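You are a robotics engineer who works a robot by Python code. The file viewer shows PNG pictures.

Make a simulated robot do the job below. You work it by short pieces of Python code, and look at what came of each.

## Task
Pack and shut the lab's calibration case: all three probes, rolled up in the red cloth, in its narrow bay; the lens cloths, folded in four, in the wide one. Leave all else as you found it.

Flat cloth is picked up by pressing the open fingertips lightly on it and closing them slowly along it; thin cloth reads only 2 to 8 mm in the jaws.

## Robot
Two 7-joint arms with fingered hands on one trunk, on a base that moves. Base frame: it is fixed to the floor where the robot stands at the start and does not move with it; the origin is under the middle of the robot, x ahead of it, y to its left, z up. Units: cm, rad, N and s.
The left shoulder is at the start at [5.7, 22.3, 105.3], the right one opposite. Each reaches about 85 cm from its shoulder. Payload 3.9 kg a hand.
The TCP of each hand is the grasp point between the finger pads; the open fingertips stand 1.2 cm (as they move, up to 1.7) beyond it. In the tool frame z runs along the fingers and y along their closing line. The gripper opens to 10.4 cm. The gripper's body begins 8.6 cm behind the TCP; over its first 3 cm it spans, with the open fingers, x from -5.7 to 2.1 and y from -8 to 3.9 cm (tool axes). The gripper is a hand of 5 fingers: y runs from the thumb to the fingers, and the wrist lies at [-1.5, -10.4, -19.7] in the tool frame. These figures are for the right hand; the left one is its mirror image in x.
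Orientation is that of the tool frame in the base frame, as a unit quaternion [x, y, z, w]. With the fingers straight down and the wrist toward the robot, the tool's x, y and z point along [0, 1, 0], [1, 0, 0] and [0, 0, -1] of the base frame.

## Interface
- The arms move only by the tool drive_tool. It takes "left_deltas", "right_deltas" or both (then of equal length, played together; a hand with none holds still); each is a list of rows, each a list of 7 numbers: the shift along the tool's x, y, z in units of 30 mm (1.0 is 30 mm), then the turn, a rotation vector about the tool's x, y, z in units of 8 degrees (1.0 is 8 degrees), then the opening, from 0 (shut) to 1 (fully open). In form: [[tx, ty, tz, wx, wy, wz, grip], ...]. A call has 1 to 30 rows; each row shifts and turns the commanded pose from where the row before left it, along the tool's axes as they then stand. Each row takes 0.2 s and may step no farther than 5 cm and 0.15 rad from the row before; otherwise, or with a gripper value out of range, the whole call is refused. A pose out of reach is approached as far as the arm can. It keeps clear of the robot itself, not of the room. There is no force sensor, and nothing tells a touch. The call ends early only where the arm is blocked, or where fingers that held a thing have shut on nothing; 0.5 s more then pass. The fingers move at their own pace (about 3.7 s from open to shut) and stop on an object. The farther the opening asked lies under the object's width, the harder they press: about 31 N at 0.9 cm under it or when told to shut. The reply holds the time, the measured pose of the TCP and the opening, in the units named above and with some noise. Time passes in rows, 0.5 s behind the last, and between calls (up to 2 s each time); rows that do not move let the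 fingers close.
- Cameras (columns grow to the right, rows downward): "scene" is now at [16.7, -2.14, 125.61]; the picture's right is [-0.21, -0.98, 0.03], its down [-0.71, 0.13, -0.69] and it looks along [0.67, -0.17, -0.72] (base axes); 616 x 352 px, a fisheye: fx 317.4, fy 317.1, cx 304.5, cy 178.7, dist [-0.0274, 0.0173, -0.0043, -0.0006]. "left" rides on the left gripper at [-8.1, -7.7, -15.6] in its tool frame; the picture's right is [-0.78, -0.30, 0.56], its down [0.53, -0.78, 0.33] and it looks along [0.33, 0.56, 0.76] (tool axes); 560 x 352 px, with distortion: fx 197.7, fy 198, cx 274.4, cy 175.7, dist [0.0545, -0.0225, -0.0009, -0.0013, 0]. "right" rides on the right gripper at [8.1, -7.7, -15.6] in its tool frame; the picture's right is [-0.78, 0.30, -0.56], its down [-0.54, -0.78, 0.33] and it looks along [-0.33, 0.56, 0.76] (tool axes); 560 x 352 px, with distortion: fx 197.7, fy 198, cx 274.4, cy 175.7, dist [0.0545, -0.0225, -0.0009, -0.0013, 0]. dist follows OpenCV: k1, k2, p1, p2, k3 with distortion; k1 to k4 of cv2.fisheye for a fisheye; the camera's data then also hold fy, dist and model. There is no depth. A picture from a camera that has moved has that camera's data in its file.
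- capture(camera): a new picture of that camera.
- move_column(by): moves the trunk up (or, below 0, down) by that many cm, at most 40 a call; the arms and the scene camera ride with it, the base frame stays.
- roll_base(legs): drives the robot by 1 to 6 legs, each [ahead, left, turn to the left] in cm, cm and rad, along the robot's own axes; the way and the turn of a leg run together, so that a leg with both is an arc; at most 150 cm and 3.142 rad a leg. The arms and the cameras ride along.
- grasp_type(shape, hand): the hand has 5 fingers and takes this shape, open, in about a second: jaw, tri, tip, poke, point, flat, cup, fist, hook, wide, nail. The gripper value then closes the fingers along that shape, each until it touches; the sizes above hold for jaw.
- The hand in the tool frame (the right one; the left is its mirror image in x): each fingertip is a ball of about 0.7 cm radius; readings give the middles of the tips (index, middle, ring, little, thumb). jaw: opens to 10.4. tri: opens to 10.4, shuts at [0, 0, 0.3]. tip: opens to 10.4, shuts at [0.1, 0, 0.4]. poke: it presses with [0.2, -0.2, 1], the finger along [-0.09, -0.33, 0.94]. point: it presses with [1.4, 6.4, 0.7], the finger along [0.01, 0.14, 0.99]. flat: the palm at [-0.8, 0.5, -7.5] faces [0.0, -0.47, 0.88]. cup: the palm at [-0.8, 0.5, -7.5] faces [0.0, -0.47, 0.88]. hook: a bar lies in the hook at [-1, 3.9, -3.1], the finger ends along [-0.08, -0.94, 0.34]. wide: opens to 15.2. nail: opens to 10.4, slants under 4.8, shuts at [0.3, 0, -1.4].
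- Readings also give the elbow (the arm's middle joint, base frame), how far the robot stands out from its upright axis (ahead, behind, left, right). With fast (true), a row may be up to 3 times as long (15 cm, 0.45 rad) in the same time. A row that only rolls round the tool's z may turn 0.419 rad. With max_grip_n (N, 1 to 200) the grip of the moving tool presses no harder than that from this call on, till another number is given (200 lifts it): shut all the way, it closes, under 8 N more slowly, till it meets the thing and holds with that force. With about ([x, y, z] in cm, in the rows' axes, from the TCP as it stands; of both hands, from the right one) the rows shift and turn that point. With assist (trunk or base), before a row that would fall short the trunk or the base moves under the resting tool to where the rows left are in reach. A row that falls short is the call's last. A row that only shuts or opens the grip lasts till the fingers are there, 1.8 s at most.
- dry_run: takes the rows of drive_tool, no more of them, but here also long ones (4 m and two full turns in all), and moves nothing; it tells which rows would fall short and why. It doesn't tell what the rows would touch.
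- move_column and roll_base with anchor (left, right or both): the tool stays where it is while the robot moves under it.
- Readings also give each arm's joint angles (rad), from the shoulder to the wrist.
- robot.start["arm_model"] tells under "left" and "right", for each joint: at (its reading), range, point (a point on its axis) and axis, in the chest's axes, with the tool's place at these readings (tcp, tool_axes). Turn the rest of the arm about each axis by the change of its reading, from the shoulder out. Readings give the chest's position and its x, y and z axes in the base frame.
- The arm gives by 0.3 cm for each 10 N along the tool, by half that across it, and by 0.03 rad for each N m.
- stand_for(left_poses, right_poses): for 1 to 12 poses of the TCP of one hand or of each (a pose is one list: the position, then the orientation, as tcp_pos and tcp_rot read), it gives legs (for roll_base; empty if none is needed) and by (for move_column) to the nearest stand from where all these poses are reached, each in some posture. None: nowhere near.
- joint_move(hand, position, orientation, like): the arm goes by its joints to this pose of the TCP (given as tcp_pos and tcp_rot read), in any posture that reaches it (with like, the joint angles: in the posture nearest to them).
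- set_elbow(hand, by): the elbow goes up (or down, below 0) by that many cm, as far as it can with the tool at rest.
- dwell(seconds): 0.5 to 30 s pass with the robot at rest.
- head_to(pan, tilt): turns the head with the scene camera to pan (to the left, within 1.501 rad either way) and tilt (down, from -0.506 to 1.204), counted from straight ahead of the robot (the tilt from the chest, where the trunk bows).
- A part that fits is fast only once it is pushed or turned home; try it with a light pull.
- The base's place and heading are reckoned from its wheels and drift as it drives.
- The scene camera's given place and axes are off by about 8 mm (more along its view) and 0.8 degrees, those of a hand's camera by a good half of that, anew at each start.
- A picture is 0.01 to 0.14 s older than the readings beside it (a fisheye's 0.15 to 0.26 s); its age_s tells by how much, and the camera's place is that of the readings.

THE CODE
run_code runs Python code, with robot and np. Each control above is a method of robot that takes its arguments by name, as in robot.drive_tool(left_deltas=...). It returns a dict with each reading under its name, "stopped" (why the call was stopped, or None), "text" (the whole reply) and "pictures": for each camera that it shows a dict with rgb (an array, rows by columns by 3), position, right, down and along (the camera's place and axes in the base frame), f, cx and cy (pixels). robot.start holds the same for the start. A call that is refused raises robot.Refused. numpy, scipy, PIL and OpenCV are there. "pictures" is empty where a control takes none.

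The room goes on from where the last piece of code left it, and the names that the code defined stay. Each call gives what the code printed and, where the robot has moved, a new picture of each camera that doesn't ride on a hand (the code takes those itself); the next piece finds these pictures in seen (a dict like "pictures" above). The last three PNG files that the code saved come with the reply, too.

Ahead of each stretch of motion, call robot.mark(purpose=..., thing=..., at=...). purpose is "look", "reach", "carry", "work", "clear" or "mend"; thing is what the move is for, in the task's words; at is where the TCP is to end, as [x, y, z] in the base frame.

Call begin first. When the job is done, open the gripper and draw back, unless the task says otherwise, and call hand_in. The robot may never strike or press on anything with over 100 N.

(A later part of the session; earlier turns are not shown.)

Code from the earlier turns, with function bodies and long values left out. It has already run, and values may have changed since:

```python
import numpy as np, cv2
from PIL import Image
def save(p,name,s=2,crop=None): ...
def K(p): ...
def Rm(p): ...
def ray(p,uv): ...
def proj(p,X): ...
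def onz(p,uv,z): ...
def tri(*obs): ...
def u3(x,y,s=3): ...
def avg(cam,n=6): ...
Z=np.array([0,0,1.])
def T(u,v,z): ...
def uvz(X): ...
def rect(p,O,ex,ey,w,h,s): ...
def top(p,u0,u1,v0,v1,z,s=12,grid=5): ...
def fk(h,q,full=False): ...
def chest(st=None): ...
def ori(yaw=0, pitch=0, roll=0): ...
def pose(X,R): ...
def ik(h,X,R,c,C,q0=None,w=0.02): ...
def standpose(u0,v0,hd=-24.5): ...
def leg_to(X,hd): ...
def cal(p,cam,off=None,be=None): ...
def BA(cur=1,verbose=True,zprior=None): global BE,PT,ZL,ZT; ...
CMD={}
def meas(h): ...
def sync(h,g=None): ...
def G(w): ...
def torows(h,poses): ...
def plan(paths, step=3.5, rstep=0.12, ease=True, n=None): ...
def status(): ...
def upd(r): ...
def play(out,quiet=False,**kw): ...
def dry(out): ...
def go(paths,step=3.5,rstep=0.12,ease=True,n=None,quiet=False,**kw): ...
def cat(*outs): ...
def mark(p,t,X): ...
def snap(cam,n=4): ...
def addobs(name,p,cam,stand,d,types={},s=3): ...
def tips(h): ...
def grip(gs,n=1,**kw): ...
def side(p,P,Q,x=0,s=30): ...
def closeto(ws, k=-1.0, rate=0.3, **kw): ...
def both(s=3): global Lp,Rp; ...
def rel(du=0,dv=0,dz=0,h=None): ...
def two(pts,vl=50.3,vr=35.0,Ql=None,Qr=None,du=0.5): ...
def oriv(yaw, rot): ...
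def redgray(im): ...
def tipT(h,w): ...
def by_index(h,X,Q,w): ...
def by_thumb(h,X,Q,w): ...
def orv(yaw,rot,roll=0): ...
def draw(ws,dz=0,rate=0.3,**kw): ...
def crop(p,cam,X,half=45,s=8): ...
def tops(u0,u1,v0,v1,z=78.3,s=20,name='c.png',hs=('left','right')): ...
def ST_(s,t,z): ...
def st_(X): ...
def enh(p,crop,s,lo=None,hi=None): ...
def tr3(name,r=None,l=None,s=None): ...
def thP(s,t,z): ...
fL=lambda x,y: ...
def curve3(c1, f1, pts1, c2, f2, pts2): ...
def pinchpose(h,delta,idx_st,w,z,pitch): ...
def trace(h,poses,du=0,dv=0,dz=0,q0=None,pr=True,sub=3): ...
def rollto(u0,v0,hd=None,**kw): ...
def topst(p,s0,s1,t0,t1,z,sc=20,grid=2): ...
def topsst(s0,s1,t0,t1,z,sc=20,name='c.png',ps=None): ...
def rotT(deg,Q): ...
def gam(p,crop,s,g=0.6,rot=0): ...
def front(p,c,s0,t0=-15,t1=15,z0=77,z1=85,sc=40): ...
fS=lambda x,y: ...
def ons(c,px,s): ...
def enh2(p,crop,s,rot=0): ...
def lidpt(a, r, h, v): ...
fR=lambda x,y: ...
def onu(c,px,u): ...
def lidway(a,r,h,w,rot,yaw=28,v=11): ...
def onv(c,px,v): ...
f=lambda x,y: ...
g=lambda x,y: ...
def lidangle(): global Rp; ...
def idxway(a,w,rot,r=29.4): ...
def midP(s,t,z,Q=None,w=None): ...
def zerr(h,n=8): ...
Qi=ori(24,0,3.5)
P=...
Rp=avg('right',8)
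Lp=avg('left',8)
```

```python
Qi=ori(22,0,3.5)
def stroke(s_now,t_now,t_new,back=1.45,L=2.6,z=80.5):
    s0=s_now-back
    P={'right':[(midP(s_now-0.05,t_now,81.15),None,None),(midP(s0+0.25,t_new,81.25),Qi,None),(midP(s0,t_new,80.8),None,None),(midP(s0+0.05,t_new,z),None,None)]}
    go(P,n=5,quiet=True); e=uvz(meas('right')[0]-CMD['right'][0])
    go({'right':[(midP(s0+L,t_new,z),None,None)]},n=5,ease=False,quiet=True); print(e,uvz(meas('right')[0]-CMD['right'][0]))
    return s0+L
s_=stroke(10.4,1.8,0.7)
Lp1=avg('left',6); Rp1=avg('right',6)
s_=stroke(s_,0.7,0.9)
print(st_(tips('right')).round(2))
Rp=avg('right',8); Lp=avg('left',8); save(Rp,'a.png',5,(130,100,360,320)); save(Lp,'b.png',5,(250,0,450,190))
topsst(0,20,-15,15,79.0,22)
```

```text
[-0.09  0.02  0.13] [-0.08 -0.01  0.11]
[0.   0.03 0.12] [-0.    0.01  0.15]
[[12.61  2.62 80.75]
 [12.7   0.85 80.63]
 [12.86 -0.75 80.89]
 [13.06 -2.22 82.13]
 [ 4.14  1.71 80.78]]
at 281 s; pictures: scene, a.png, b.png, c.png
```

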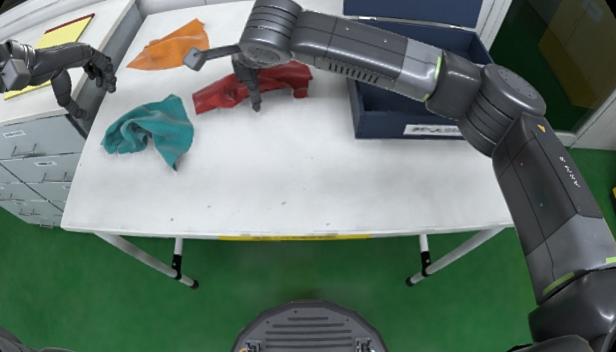

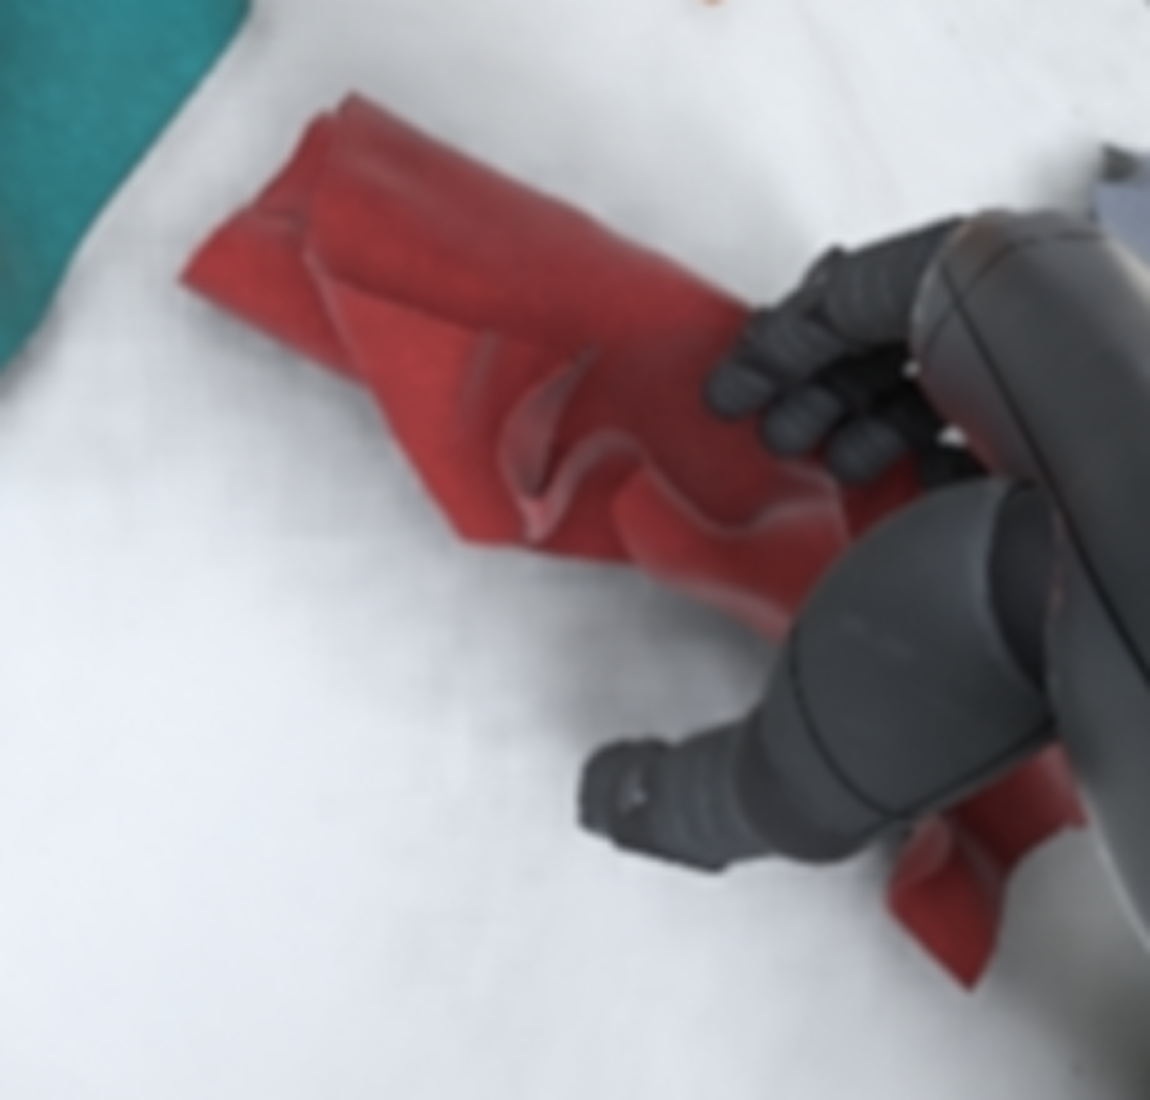

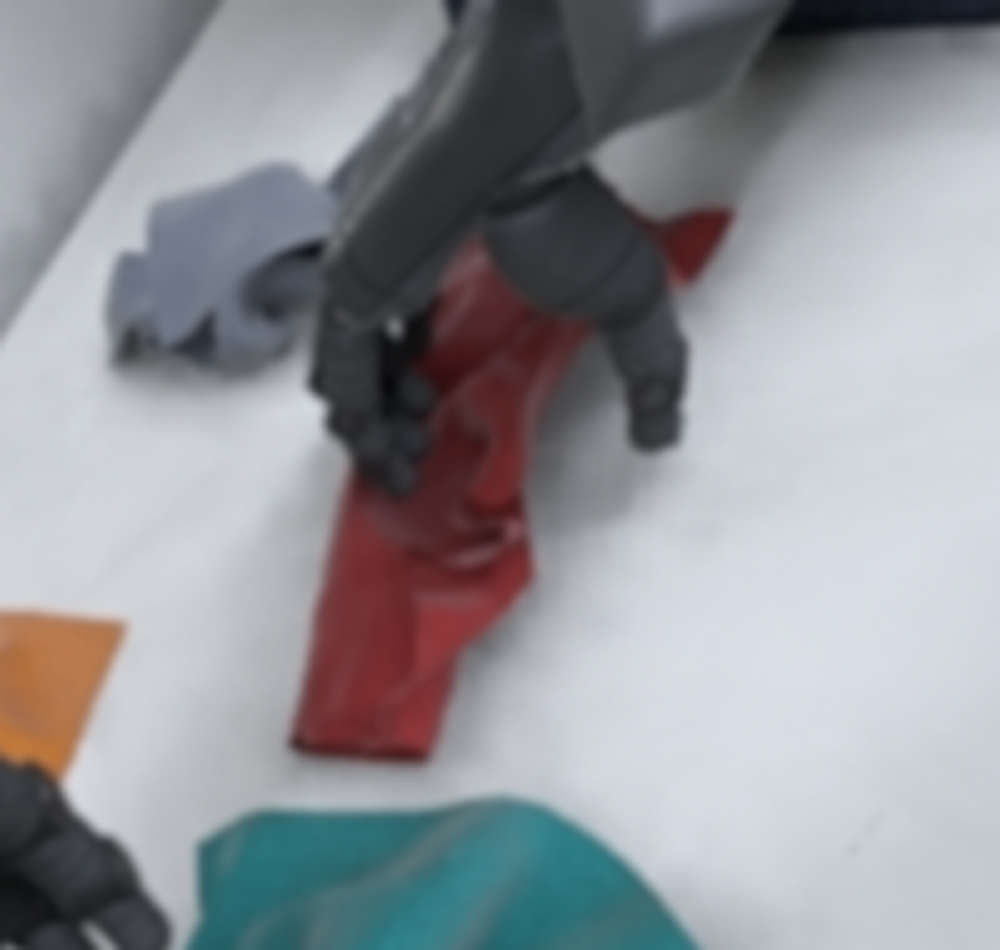

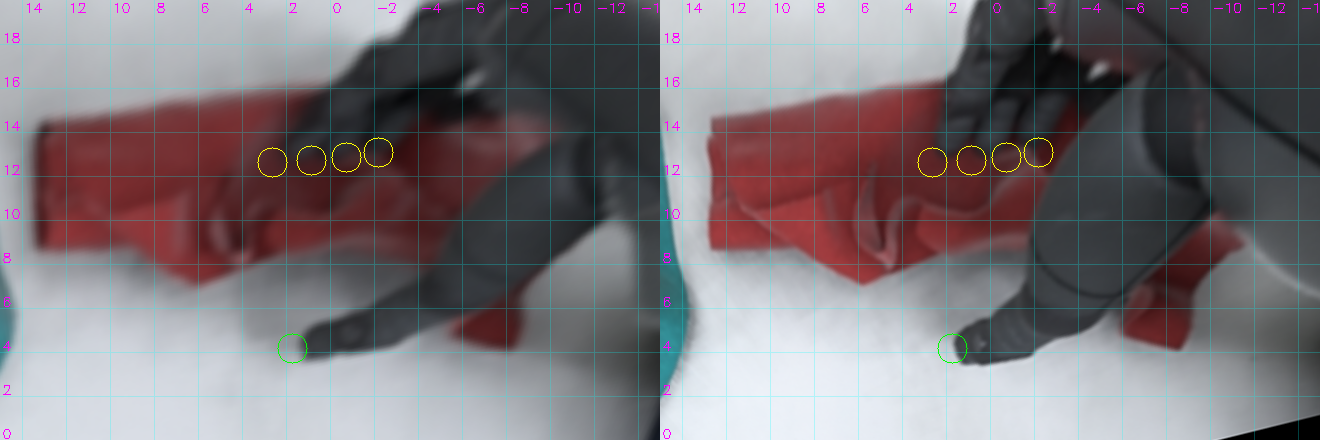

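```python
Qg=ori(26,1,1)
def thumbP(s,t,z,Q,w): return by_thumb('right',ST_(s,t,z),Q,w)
P={'right':[(midP(12.7,0.9,82.0),None,None),(thumbP(8.5,0.6,84.0,Qg,6.4),Qg,G(6.6)),(thumbP(10.6,0.4,83.6,Qg,6.4),None,G(6.4))]}
mark('reach','red cloth roll',P['right'][-1][0]-Z*4)
go(P,step=1.5)
Rp=avg('right',10); Lp=avg('left',10); Sp=avg('scene',8); save(Rp,'a.png',5,(130,100,360,340)); save(Lp,'b.png',5,(230,0,450,190))
topsst(2,22,-15,15,79.5,22); print(st_(tips('right')).round(2))
```

```text
left at [44.94 69.95 94.  ] err [-0.06 -0.05  0.  ] rot [-0.1  0.  -0. ] w 4.32 q [ 1.6   1.44 -1.13  2.09  1.55 -1.21  0.26] elb [ 12.  92. 105.]
right at [62.37 49.11 84.03] err [-0.04  0.06  0.06] rot [-0.  -0.   0.3] w 6.57 q [ 1.58  0.01 -1.36  1.13  0.95 -1.15  0.69] elb [ 37.  17. 100.]
chest [  1.34  38.26 105.7 ] clock 282.5
[[18.34  1.93 83.73]
 [18.52  0.22 83.69]
 [18.69 -1.37 84.01]
 [19.08 -3.   85.26]
 [10.54  0.38 83.73]]
at 282 s; pictures: scene, a.png, b.png, c.png
```

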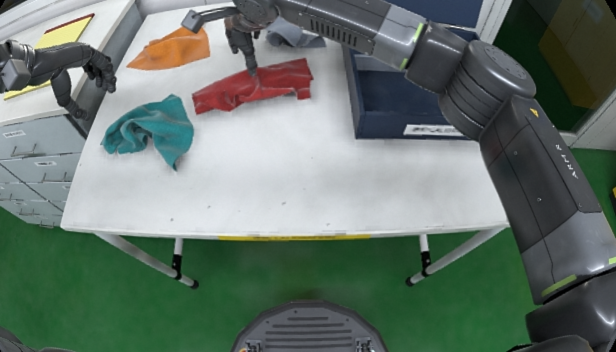

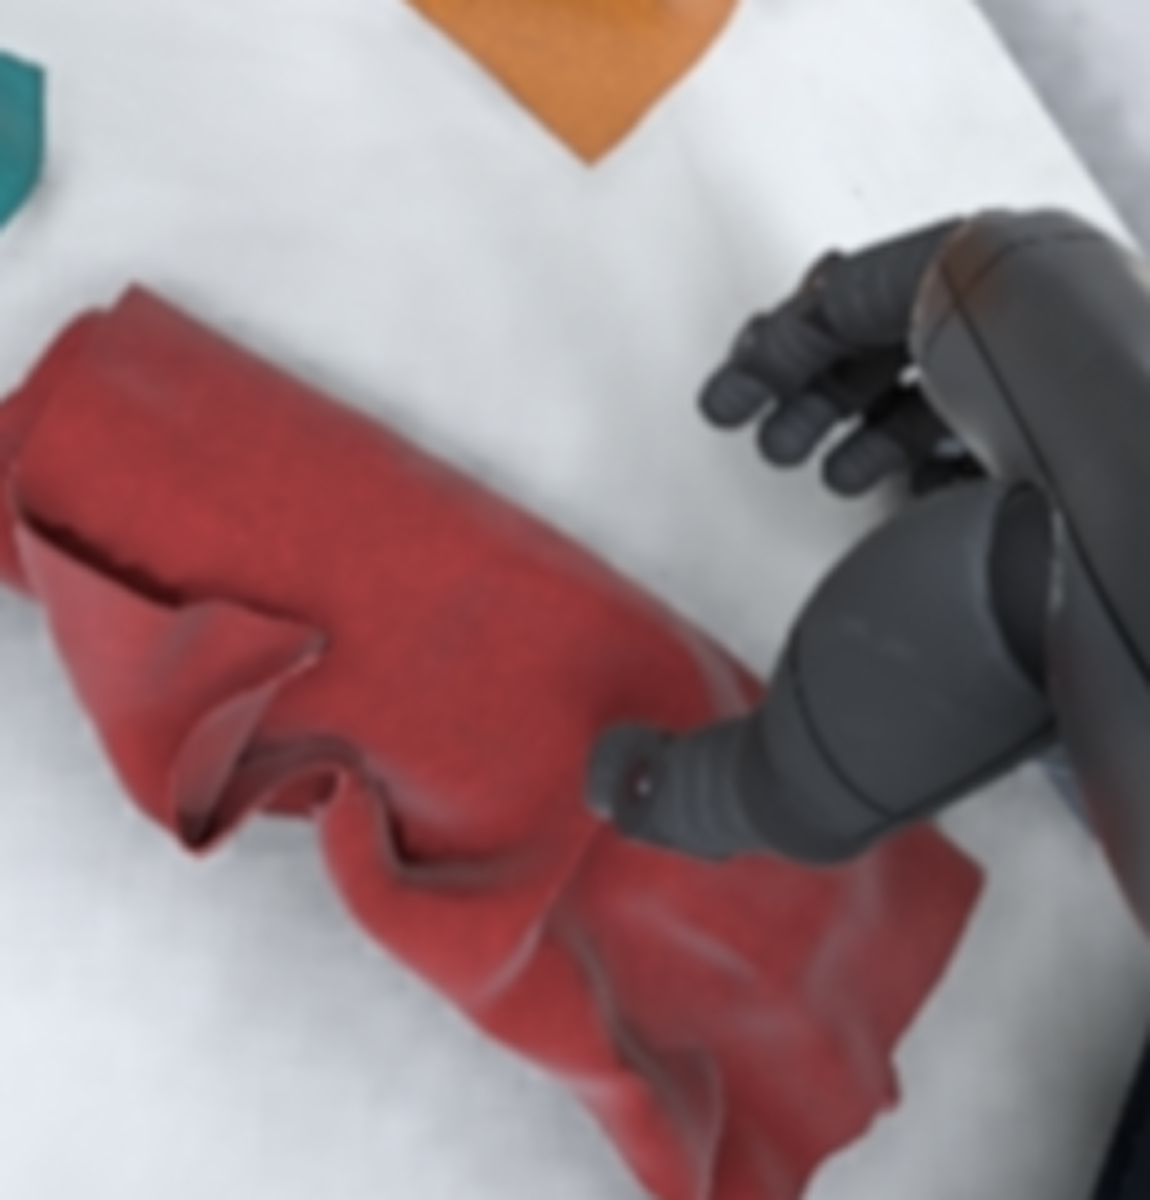

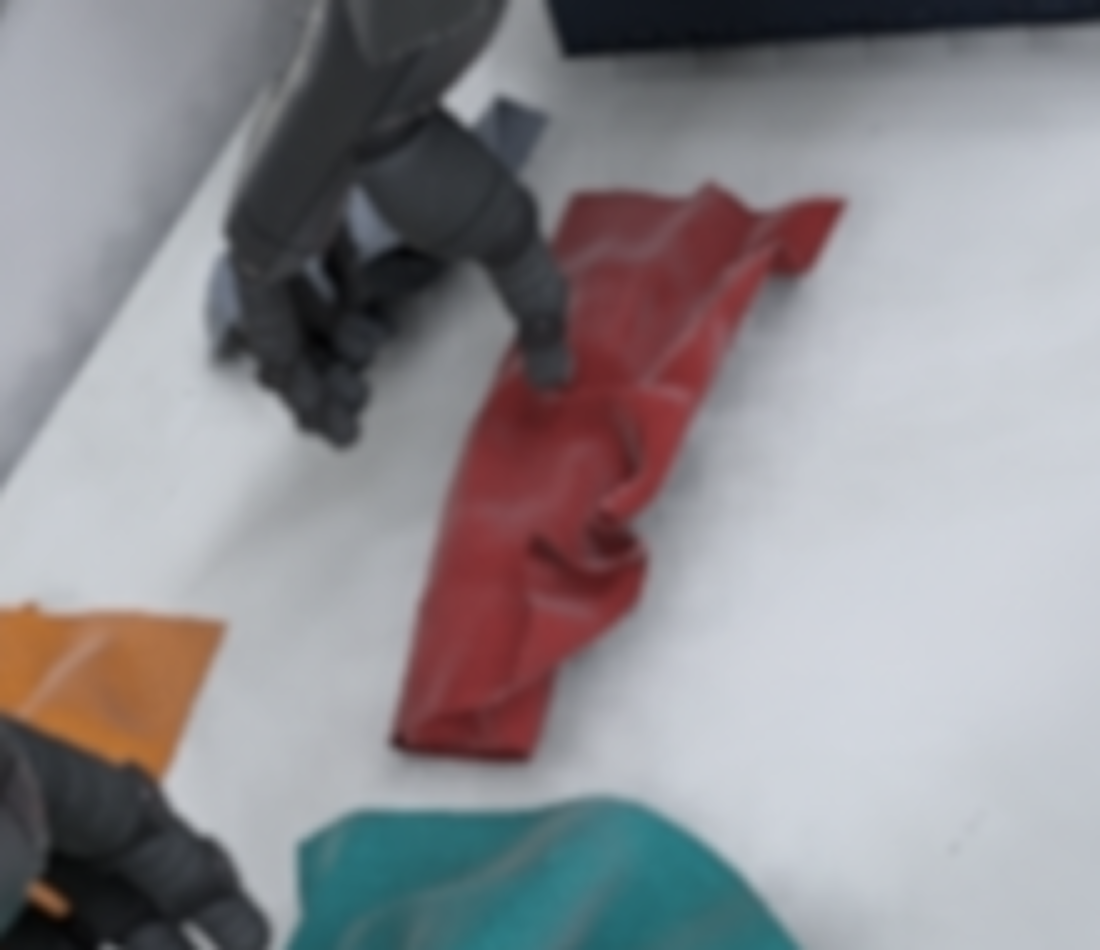

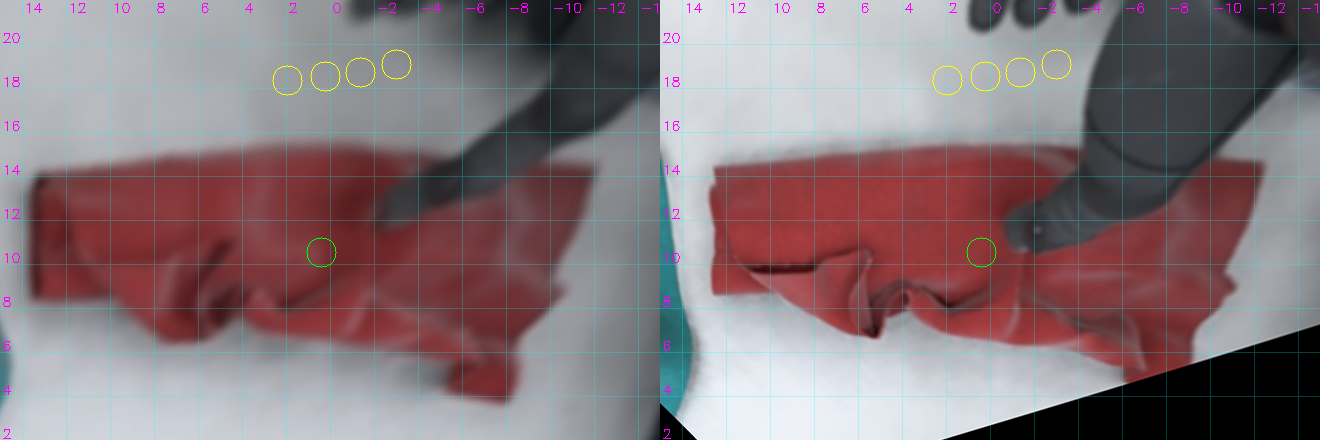

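```python
Qg=ori(21,0.5,1)
Pg=thumbP(8.55,0.5,79.1,Qg,6.5); print(st_(Pg))
P={'right':[(thumbP(9.5,0.5,81.9,Qg,6.5),Qg,G(6.5)),(thumbP(8.7,0.5,80.4,Qg,6.5),None,None),(Pg,None,None)]}
mark('reach','red cloth roll',Pg)
go(P,step=0.9)
go({'right':[(None,None,G(3.5))]},n=10,ease=False,max_grip_n=5)
print(st_(tips('right')).round(2))
Rp=avg('right',10); Lp=avg('left',10); save(Rp,'a.png',5,(130,100,360,340)); save(Lp,'b.png',5,(230,0,450,190))
```

```text
[12.6   0.57 79.44]
left at [44.93 69.94 94.01] err [-0.07 -0.06  0.01] rot [-0.1  0.  -0. ] w 4.32 q [ 1.6   1.44 -1.13  2.09  1.55 -1.21  0.25] elb [ 12.  92. 105.]
right at [60.64 48.13 79.41] err [-0.   -0.01 -0.03] rot [-0.   0.  -0.1] w 6.57 q [ 1.5   0.05 -1.4   1.23  0.82 -1.17  0.86] elb [37. 16. 98.]
chest [  1.32  38.24 105.7 ] clock 284.2
left at [44.93 69.94 94.01] err [-0.07 -0.06  0.01] rot [-0.1  0.  -0. ] w 4.32 q [ 1.6   1.44 -1.13  2.09  1.55 -1.21  0.26] elb [ 12.  92. 105.]
right at [60.64 48.15 79.42] err [-0.    0.01 -0.02] rot [ 0.  -0.1  0. ] w 4.65 q [ 1.5   0.05 -1.4   1.23  0.82 -1.17  0.86] elb [37. 16. 98.]
chest [  1.33  38.24 105.7 ] clock 286.9
[[15.63  1.26 79.08]
 [15.61 -0.47 79.04]
 [15.4  -2.12 79.42]
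 [15.35 -3.71 80.54]
 [ 9.41  0.59 79.14]]
at 287 s; pictures: scene, a.png, b.png
```

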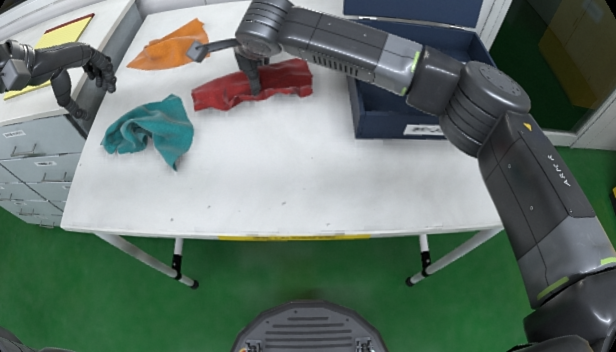

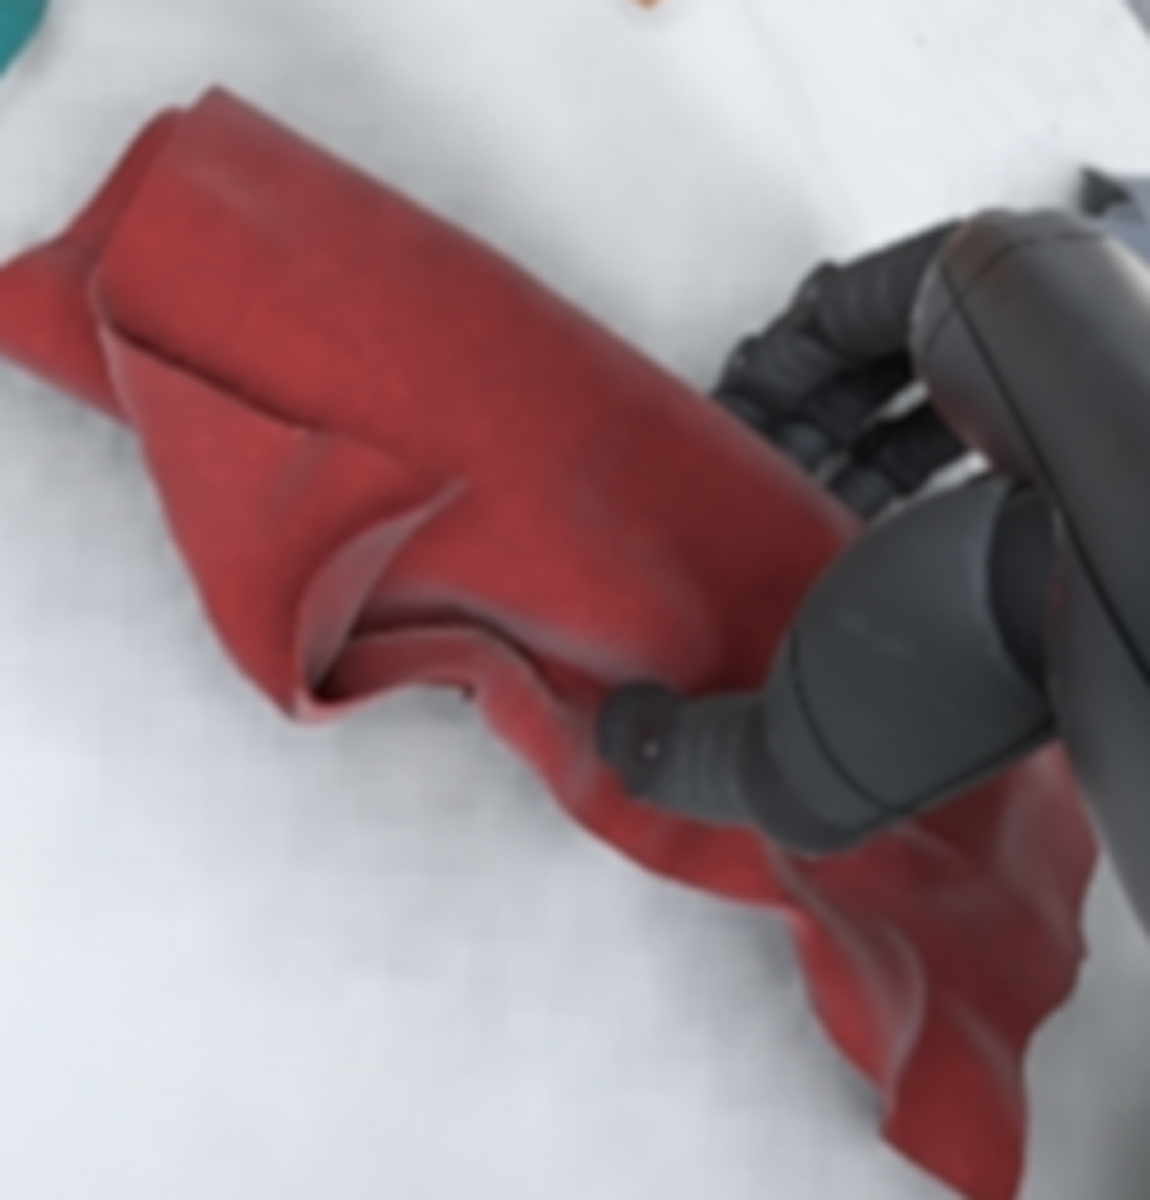

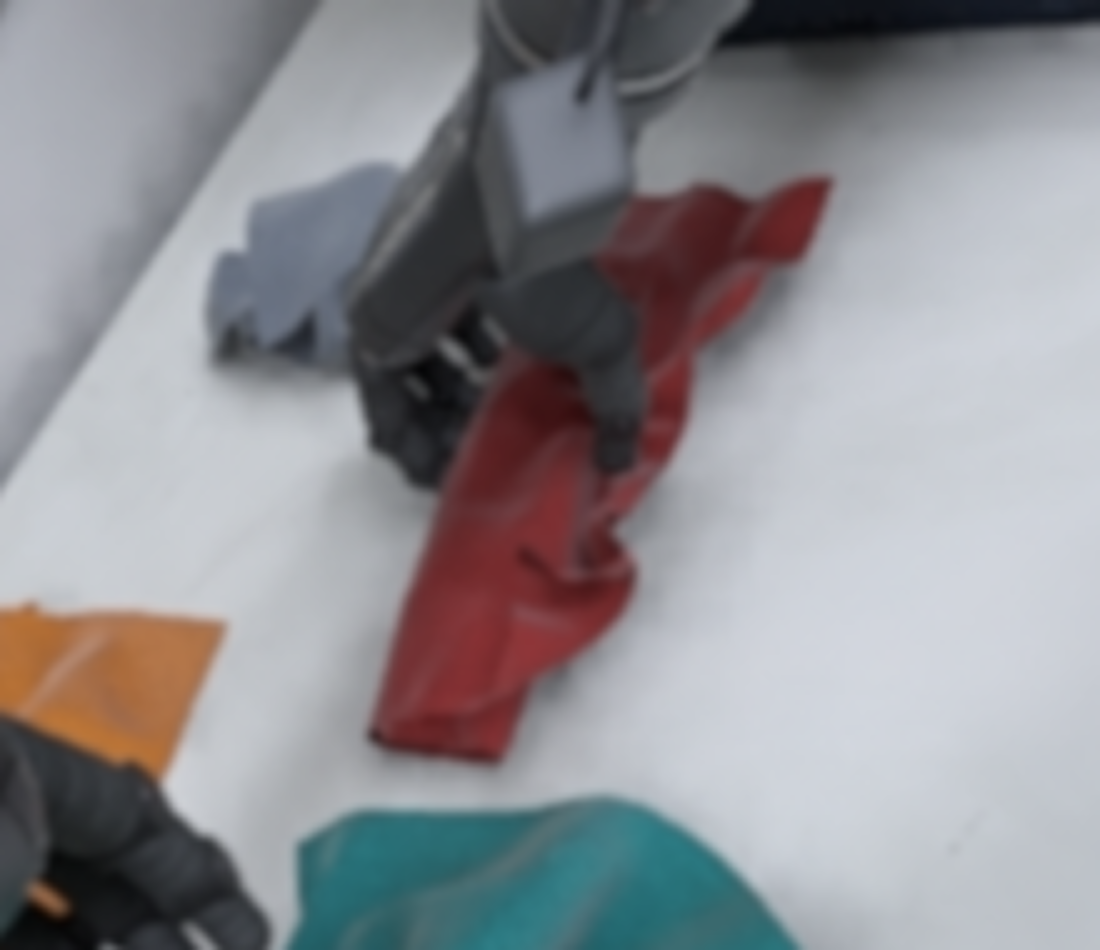

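```python
mark('carry','red cloth roll with the probes',T(68.5,12,82))
go({'right':[(rel(0,0,0.15,'right'),None,None),(rel(0,0,2.5,'right'),None,None)]},n=7)
print(st_(tips('right')).round(2))
Rp=avg('right',10); Lp=avg('left',10); Sp=avg('scene',10); save(Rp,'a.png',5,(110,90,360,352)); save(Lp,'b.png',5,(230,0,450,190)); save(Sp,'c.png',8,(185,35,335,125))
```

```text
left at [44.92 69.95 94.  ] err [-0.08 -0.05  0.  ] rot [-0.1  0.  -0. ] w 4.32 q [ 1.6   1.44 -1.13  2.09  1.55 -1.2   0.25] elb [ 12.  92. 105.]
right at [60.58 48.12 81.95] err [-0.06 -0.02  0.01] rot [ 0.  -0.1  0. ] w 4.65 q [ 1.54  0.05 -1.39  1.24  0.86 -1.2   0.86] elb [37. 16. 99.]
chest [  1.3   38.24 105.77] clock 288.8
[[15.56  1.24 81.61]
 [15.54 -0.49 81.57]
 [15.52 -2.02 81.92]
 [15.28 -3.73 83.07]
 [ 9.36  0.45 81.57]]
at 289 s; pictures: scene, a.png, b.png, c.png
```

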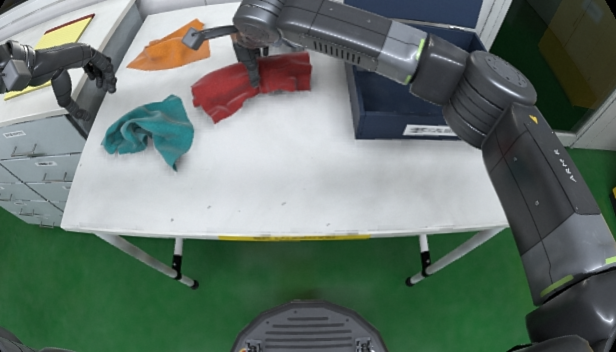

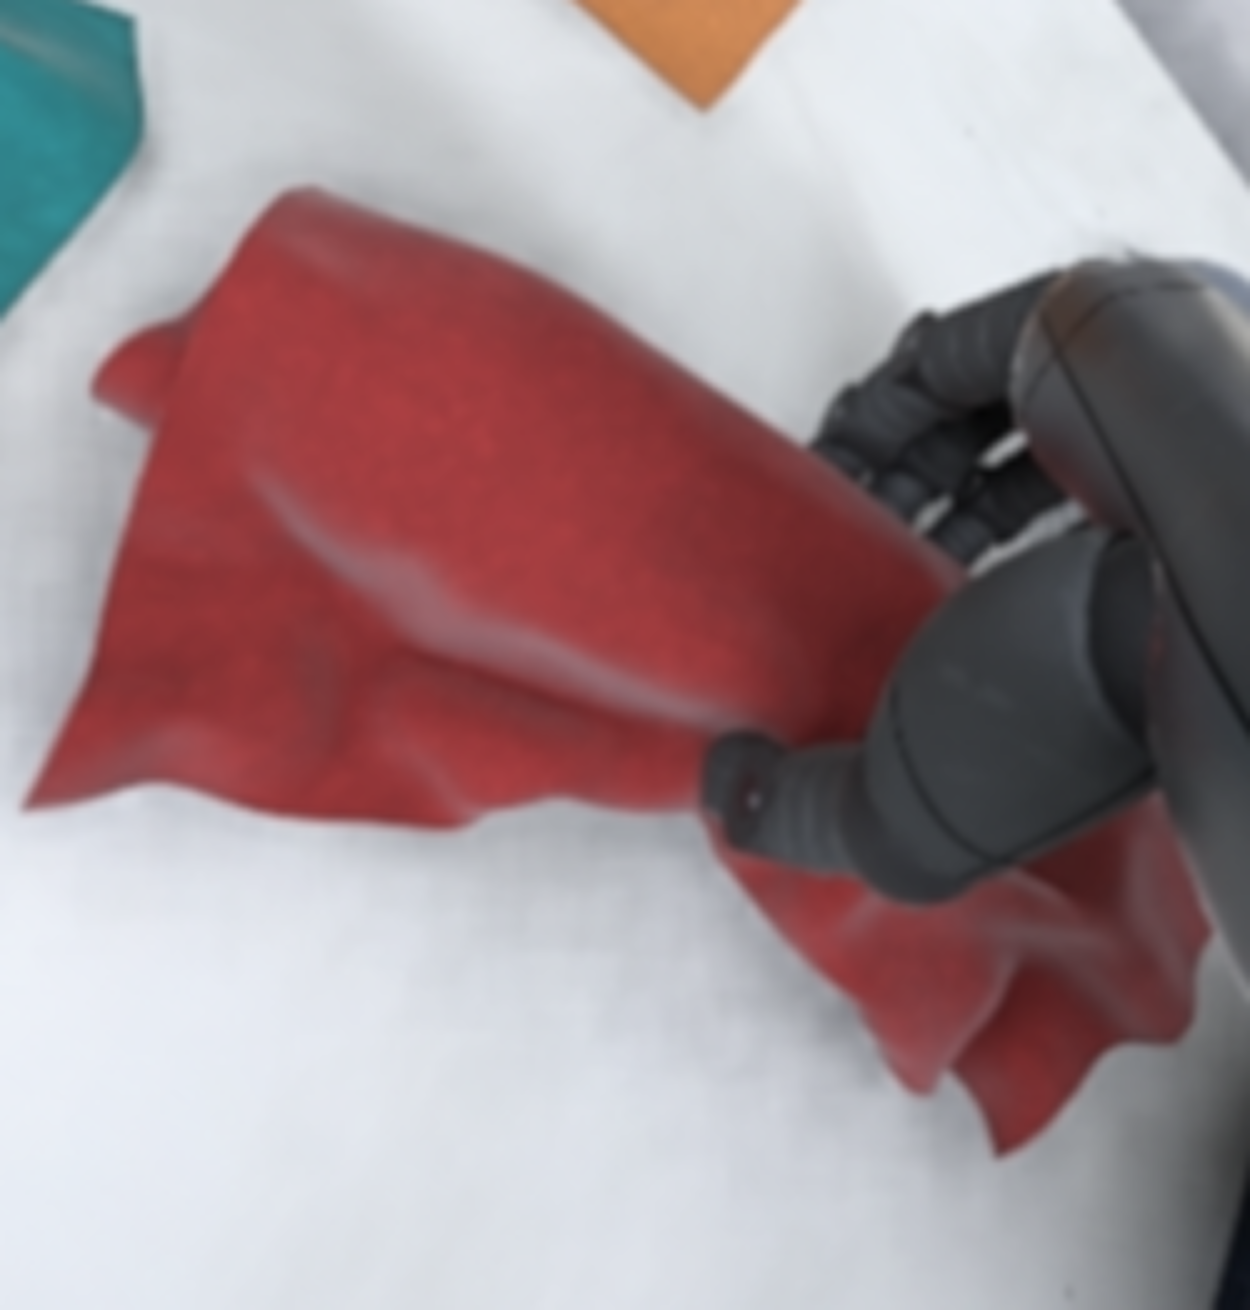

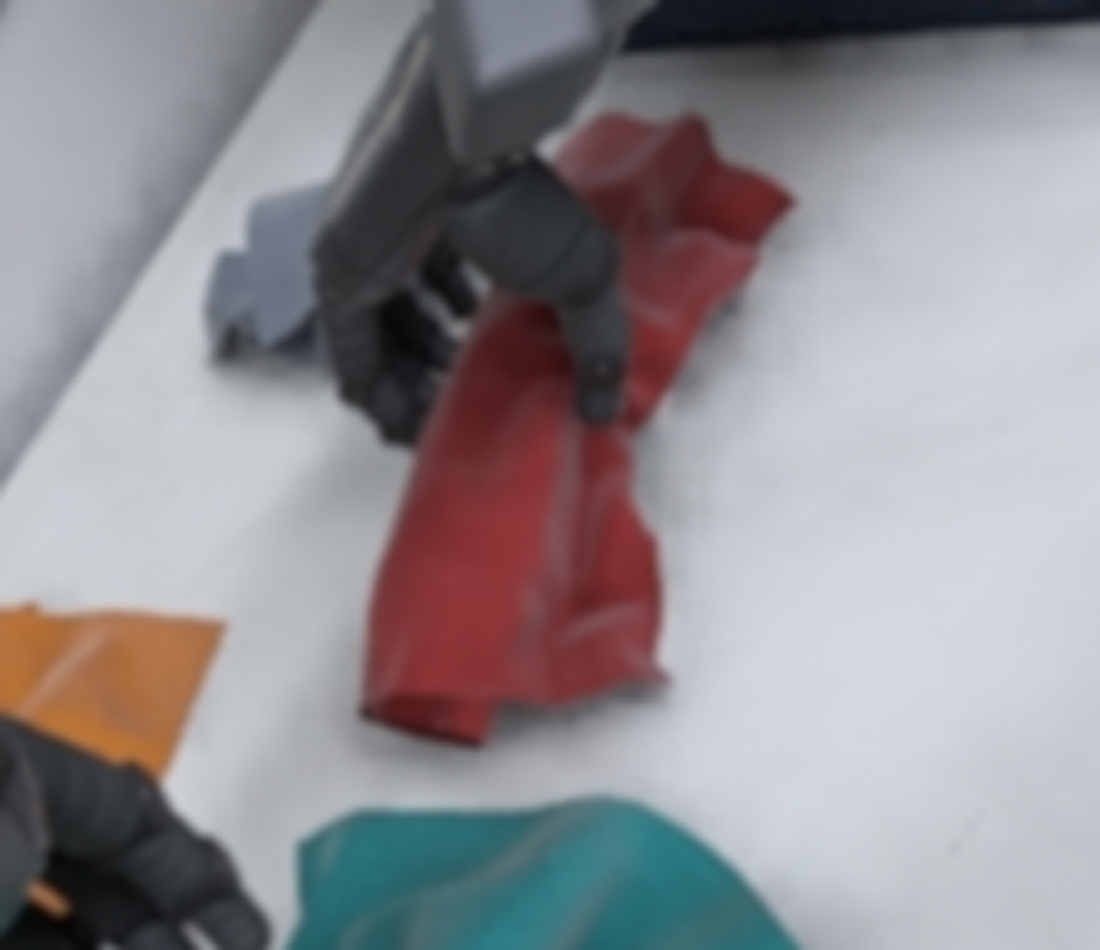

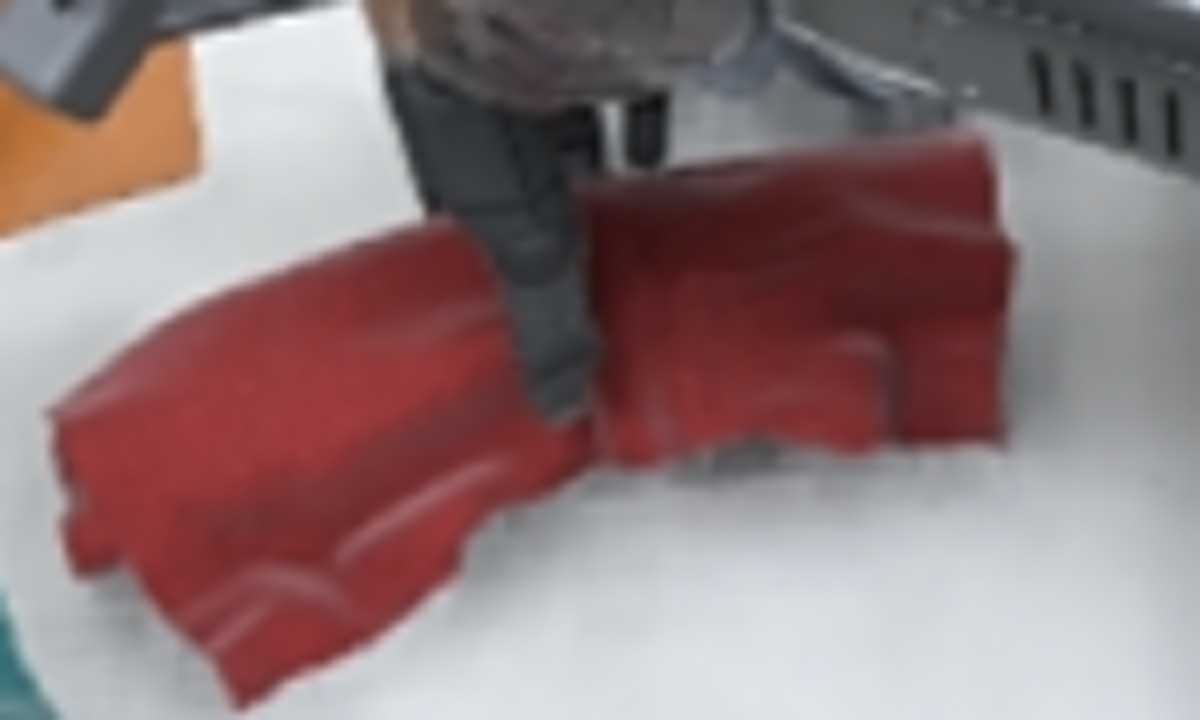

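```python
cR,cL,cS=cal(Rp,'right'),cal(Lp,'left'),cal(Sp,'scene')
fR=lambda x,y:(u3(x,y,5)[0]+110,u3(x,y,5)[1]+90)
fL=lambda x,y:(u3(x,y,5)[0]+230,u3(x,y,5)[1])
fS=lambda x,y:(u3(x,y,8)[0]+185,u3(x,y,8)[1]+35)
tr3('left far',(300,190),(365,705),(50,412))
tr3('left near fold',(92,390),(483,745),(75,570))
tr3('tail L corner',(25,807),(672,682),(240,710))
tr3('tail R corner',(1000,1158),(797,203),(1003,443))
tr3('right far',None,(607,113),(980,138))
tr3('right shoulder',(1208,935),(692,113),(1012,245))
tr3('tail mid',(455,828),(657,545),(462,570))
# hand outline in its own y-z plane, from the left camera
Pm,Rm_=meas('right')
im=rect(cL,Pm+Rm_@np.array([0.6,9,-12]),-Rm_[:,1],Rm_[:,2],18,15,50); im=((im/255.)**0.55*255).astype(np.uint8); ov=im.copy()
for y in range(-8,9):
    x=int((9-y)*50); cv2.line(ov,(x,0),(x,750),(0,255,255),1); cv2.putText(im,str(y),(x+2,12),0,0.45,(255,0,255),1); cv2.putText(ov,str(y),(x+2,12),0,0.45,(255,0,255),1)
for z in range(-11,3):
    y=int((z+12)*50); cv2.line(ov,(0,y),(900,y),(0,255,255),1); cv2.putText(im,str(z),(2,y-2),0,0.45,(255,0,255),1); cv2.putText(ov,str(z),(2,y-2),0,0.45,(255,0,255),1)
Image.fromarray(cv2.addWeighted(im,0.8,ov,0.2,0)).save('a.png'); print((cL['position']-Pm)@Rm_)
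```

```text
left far uvz [58.79 60.02 80.83] stz [14.91 12.36 80.83] [0.5, 0.4, 0.2]
left near fold uvz [54.47 58.96 79.29] stz [10.5  12.85 79.29] [0.4, 0.8, 0.8]
tail L corner uvz [50.22 54.18 78.67] stz [ 4.87  9.8  78.67] [0.7, 0.7, 0.6]
tail R corner uvz [57.59 36.18 78.75] stz [ 5.63 -9.63 78.75] [1.3, 1.3, 0.6]
right far uvz [64.39 36.52 82.85] stz [ 12.14 -11.64  82.85] [1.3, 1.2]
right shoulder uvz [62.49 35.64 81.53] stz [ 10.05 -11.81  81.53] [8.8, 4.7, 1.6]
tail mid uvz [54.3  49.38 78.2 ] stz [ 7.06  3.9  78.2 ] [1.5, 1.8, 1.8]
[ 26.87 -18.05 -27.8 ]
at 289 s; pictures: a.png
```

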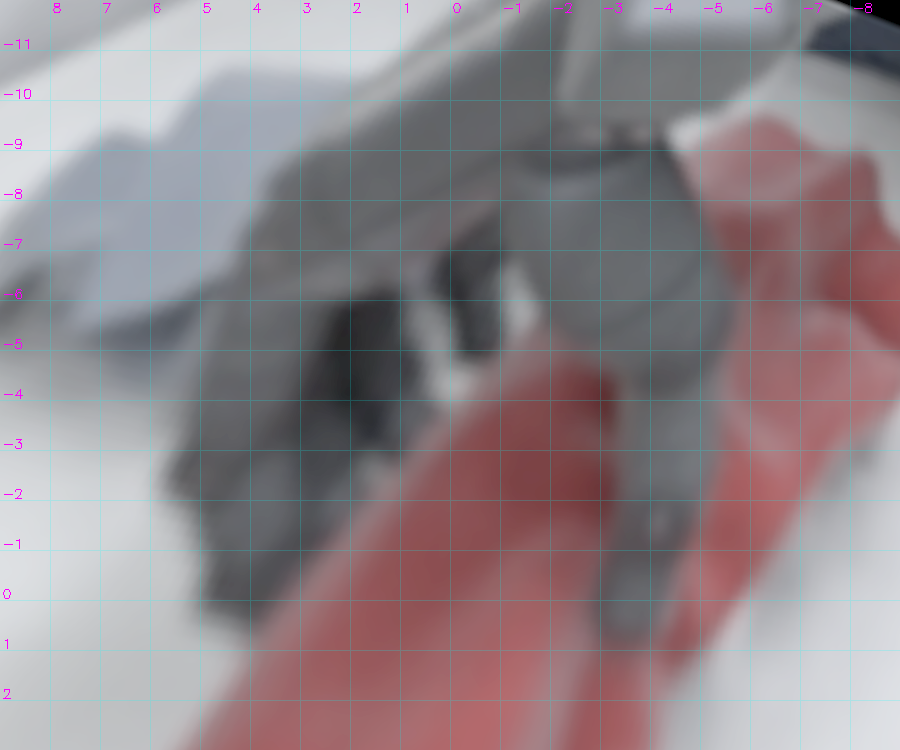

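```python
Qb=orv(2,22,4)
P={'right':[(T(61,46.5,87),orv(19,4,3),None),(T(62.5,38,92),orv(11,11,4),None),(T(65.5,24,92.5),orv(4,18,4),None),(T(68.3,13,91.5),Qb,None),(T(68.8,12,90.0),Qb,None)]}
out=plan(P,step=2.2); o=dry(out)
if 'every row' in o['text']:
    mark('carry','red cloth roll with the probes',T(68.6,12,83.5))
    play(out); print(uvz(tips('right')).round(2))
    Rp=avg('right',10); Lp=avg('left',10); Sp=avg('scene',10); Image.fromarray(gam(Rp,(60,30,420,352),3.5,0.75)).save('a.png'); Image.fromarray(gam(Sp,(330,0,530,120),6,0.75)).save('b.png'); Image.fromarray(gam(Lp,(230,0,450,120),5,0.75)).save('c.png')
```

```text
DRY 24 every row is in reach
right fingertips at the last pose, as now bent (base frame): [[70.5, -18.2, 90.8], [69.8, -19.7, 90.7], [69.0, -21.1, 90.9], [67.8, -22.4, 91.9], [64.9, -16.5, 88.5]]
STOPPED stopped in row 13 (right hand): the held thing left the tool; the commanded pose is now the measured one
clock: 292.0
left_tcp_pos: [69.9, 45.04, 93.98]
left_tcp_rot: [0.938, 0.346, 0.001, 0.008]
left_gripper_width: 4.32
left_shape: jaw
left_fingertips: [[-0.57, 2.93, 0.38], [1.05, 2.9, 0.38], [2.78, 3.06, 0.09], [4.23, 3.21, -1.28], [0.01, -2.91, 0.29]]
left_joint angles: [1.599, 1.436, -1.129, 2.089, 1.552, -1.201, 0.25]
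left_elbow: [49.0, 79.2, 105.2]
right_tcp_pos: [71.09, 2.2, 92.4]
right_tcp_rot: [0.792, 0.597, 0.089, 0.09]
right_gripper_width: 3.6
right_shape: jaw
right_fingertips: [[0.6, 2.39, 0.43], [-1.1, 2.52, 0.4], [-2.64, 2.56, -0.02], [-4.32, 2.69, -1.17], [0.02, -2.6, 0.3]]
right_j
left at [44.93 69.97 93.98] err [-0.07 -0.03 -0.02] rot [-0.1  0.2 -0. ] w 4.32 q [ 1.6   1.44 -1.13  2.09  1.55 -1.2   0.25] elb [ 12.  92. 105.]
right at [63.78 31.48 92.4 ] err [0. 0. 0.] rot [0. 0. 0.] w 3.6 q [ 1.62  0.5  -1.29  1.64  0.76 -1.25  1.01] elb [ 34.   1. 102.]
chest [  1.26  38.16 105.83] clock 292.0
[[66.08 32.44 92.6 ]
 [66.46 30.77 92.6 ]
 [66.63 29.23 92.97]
 [66.73 27.51 94.06]
 [61.35 31.16 91.46]]
at 292 s; pictures: scene, a.png, b.png, c.png
```

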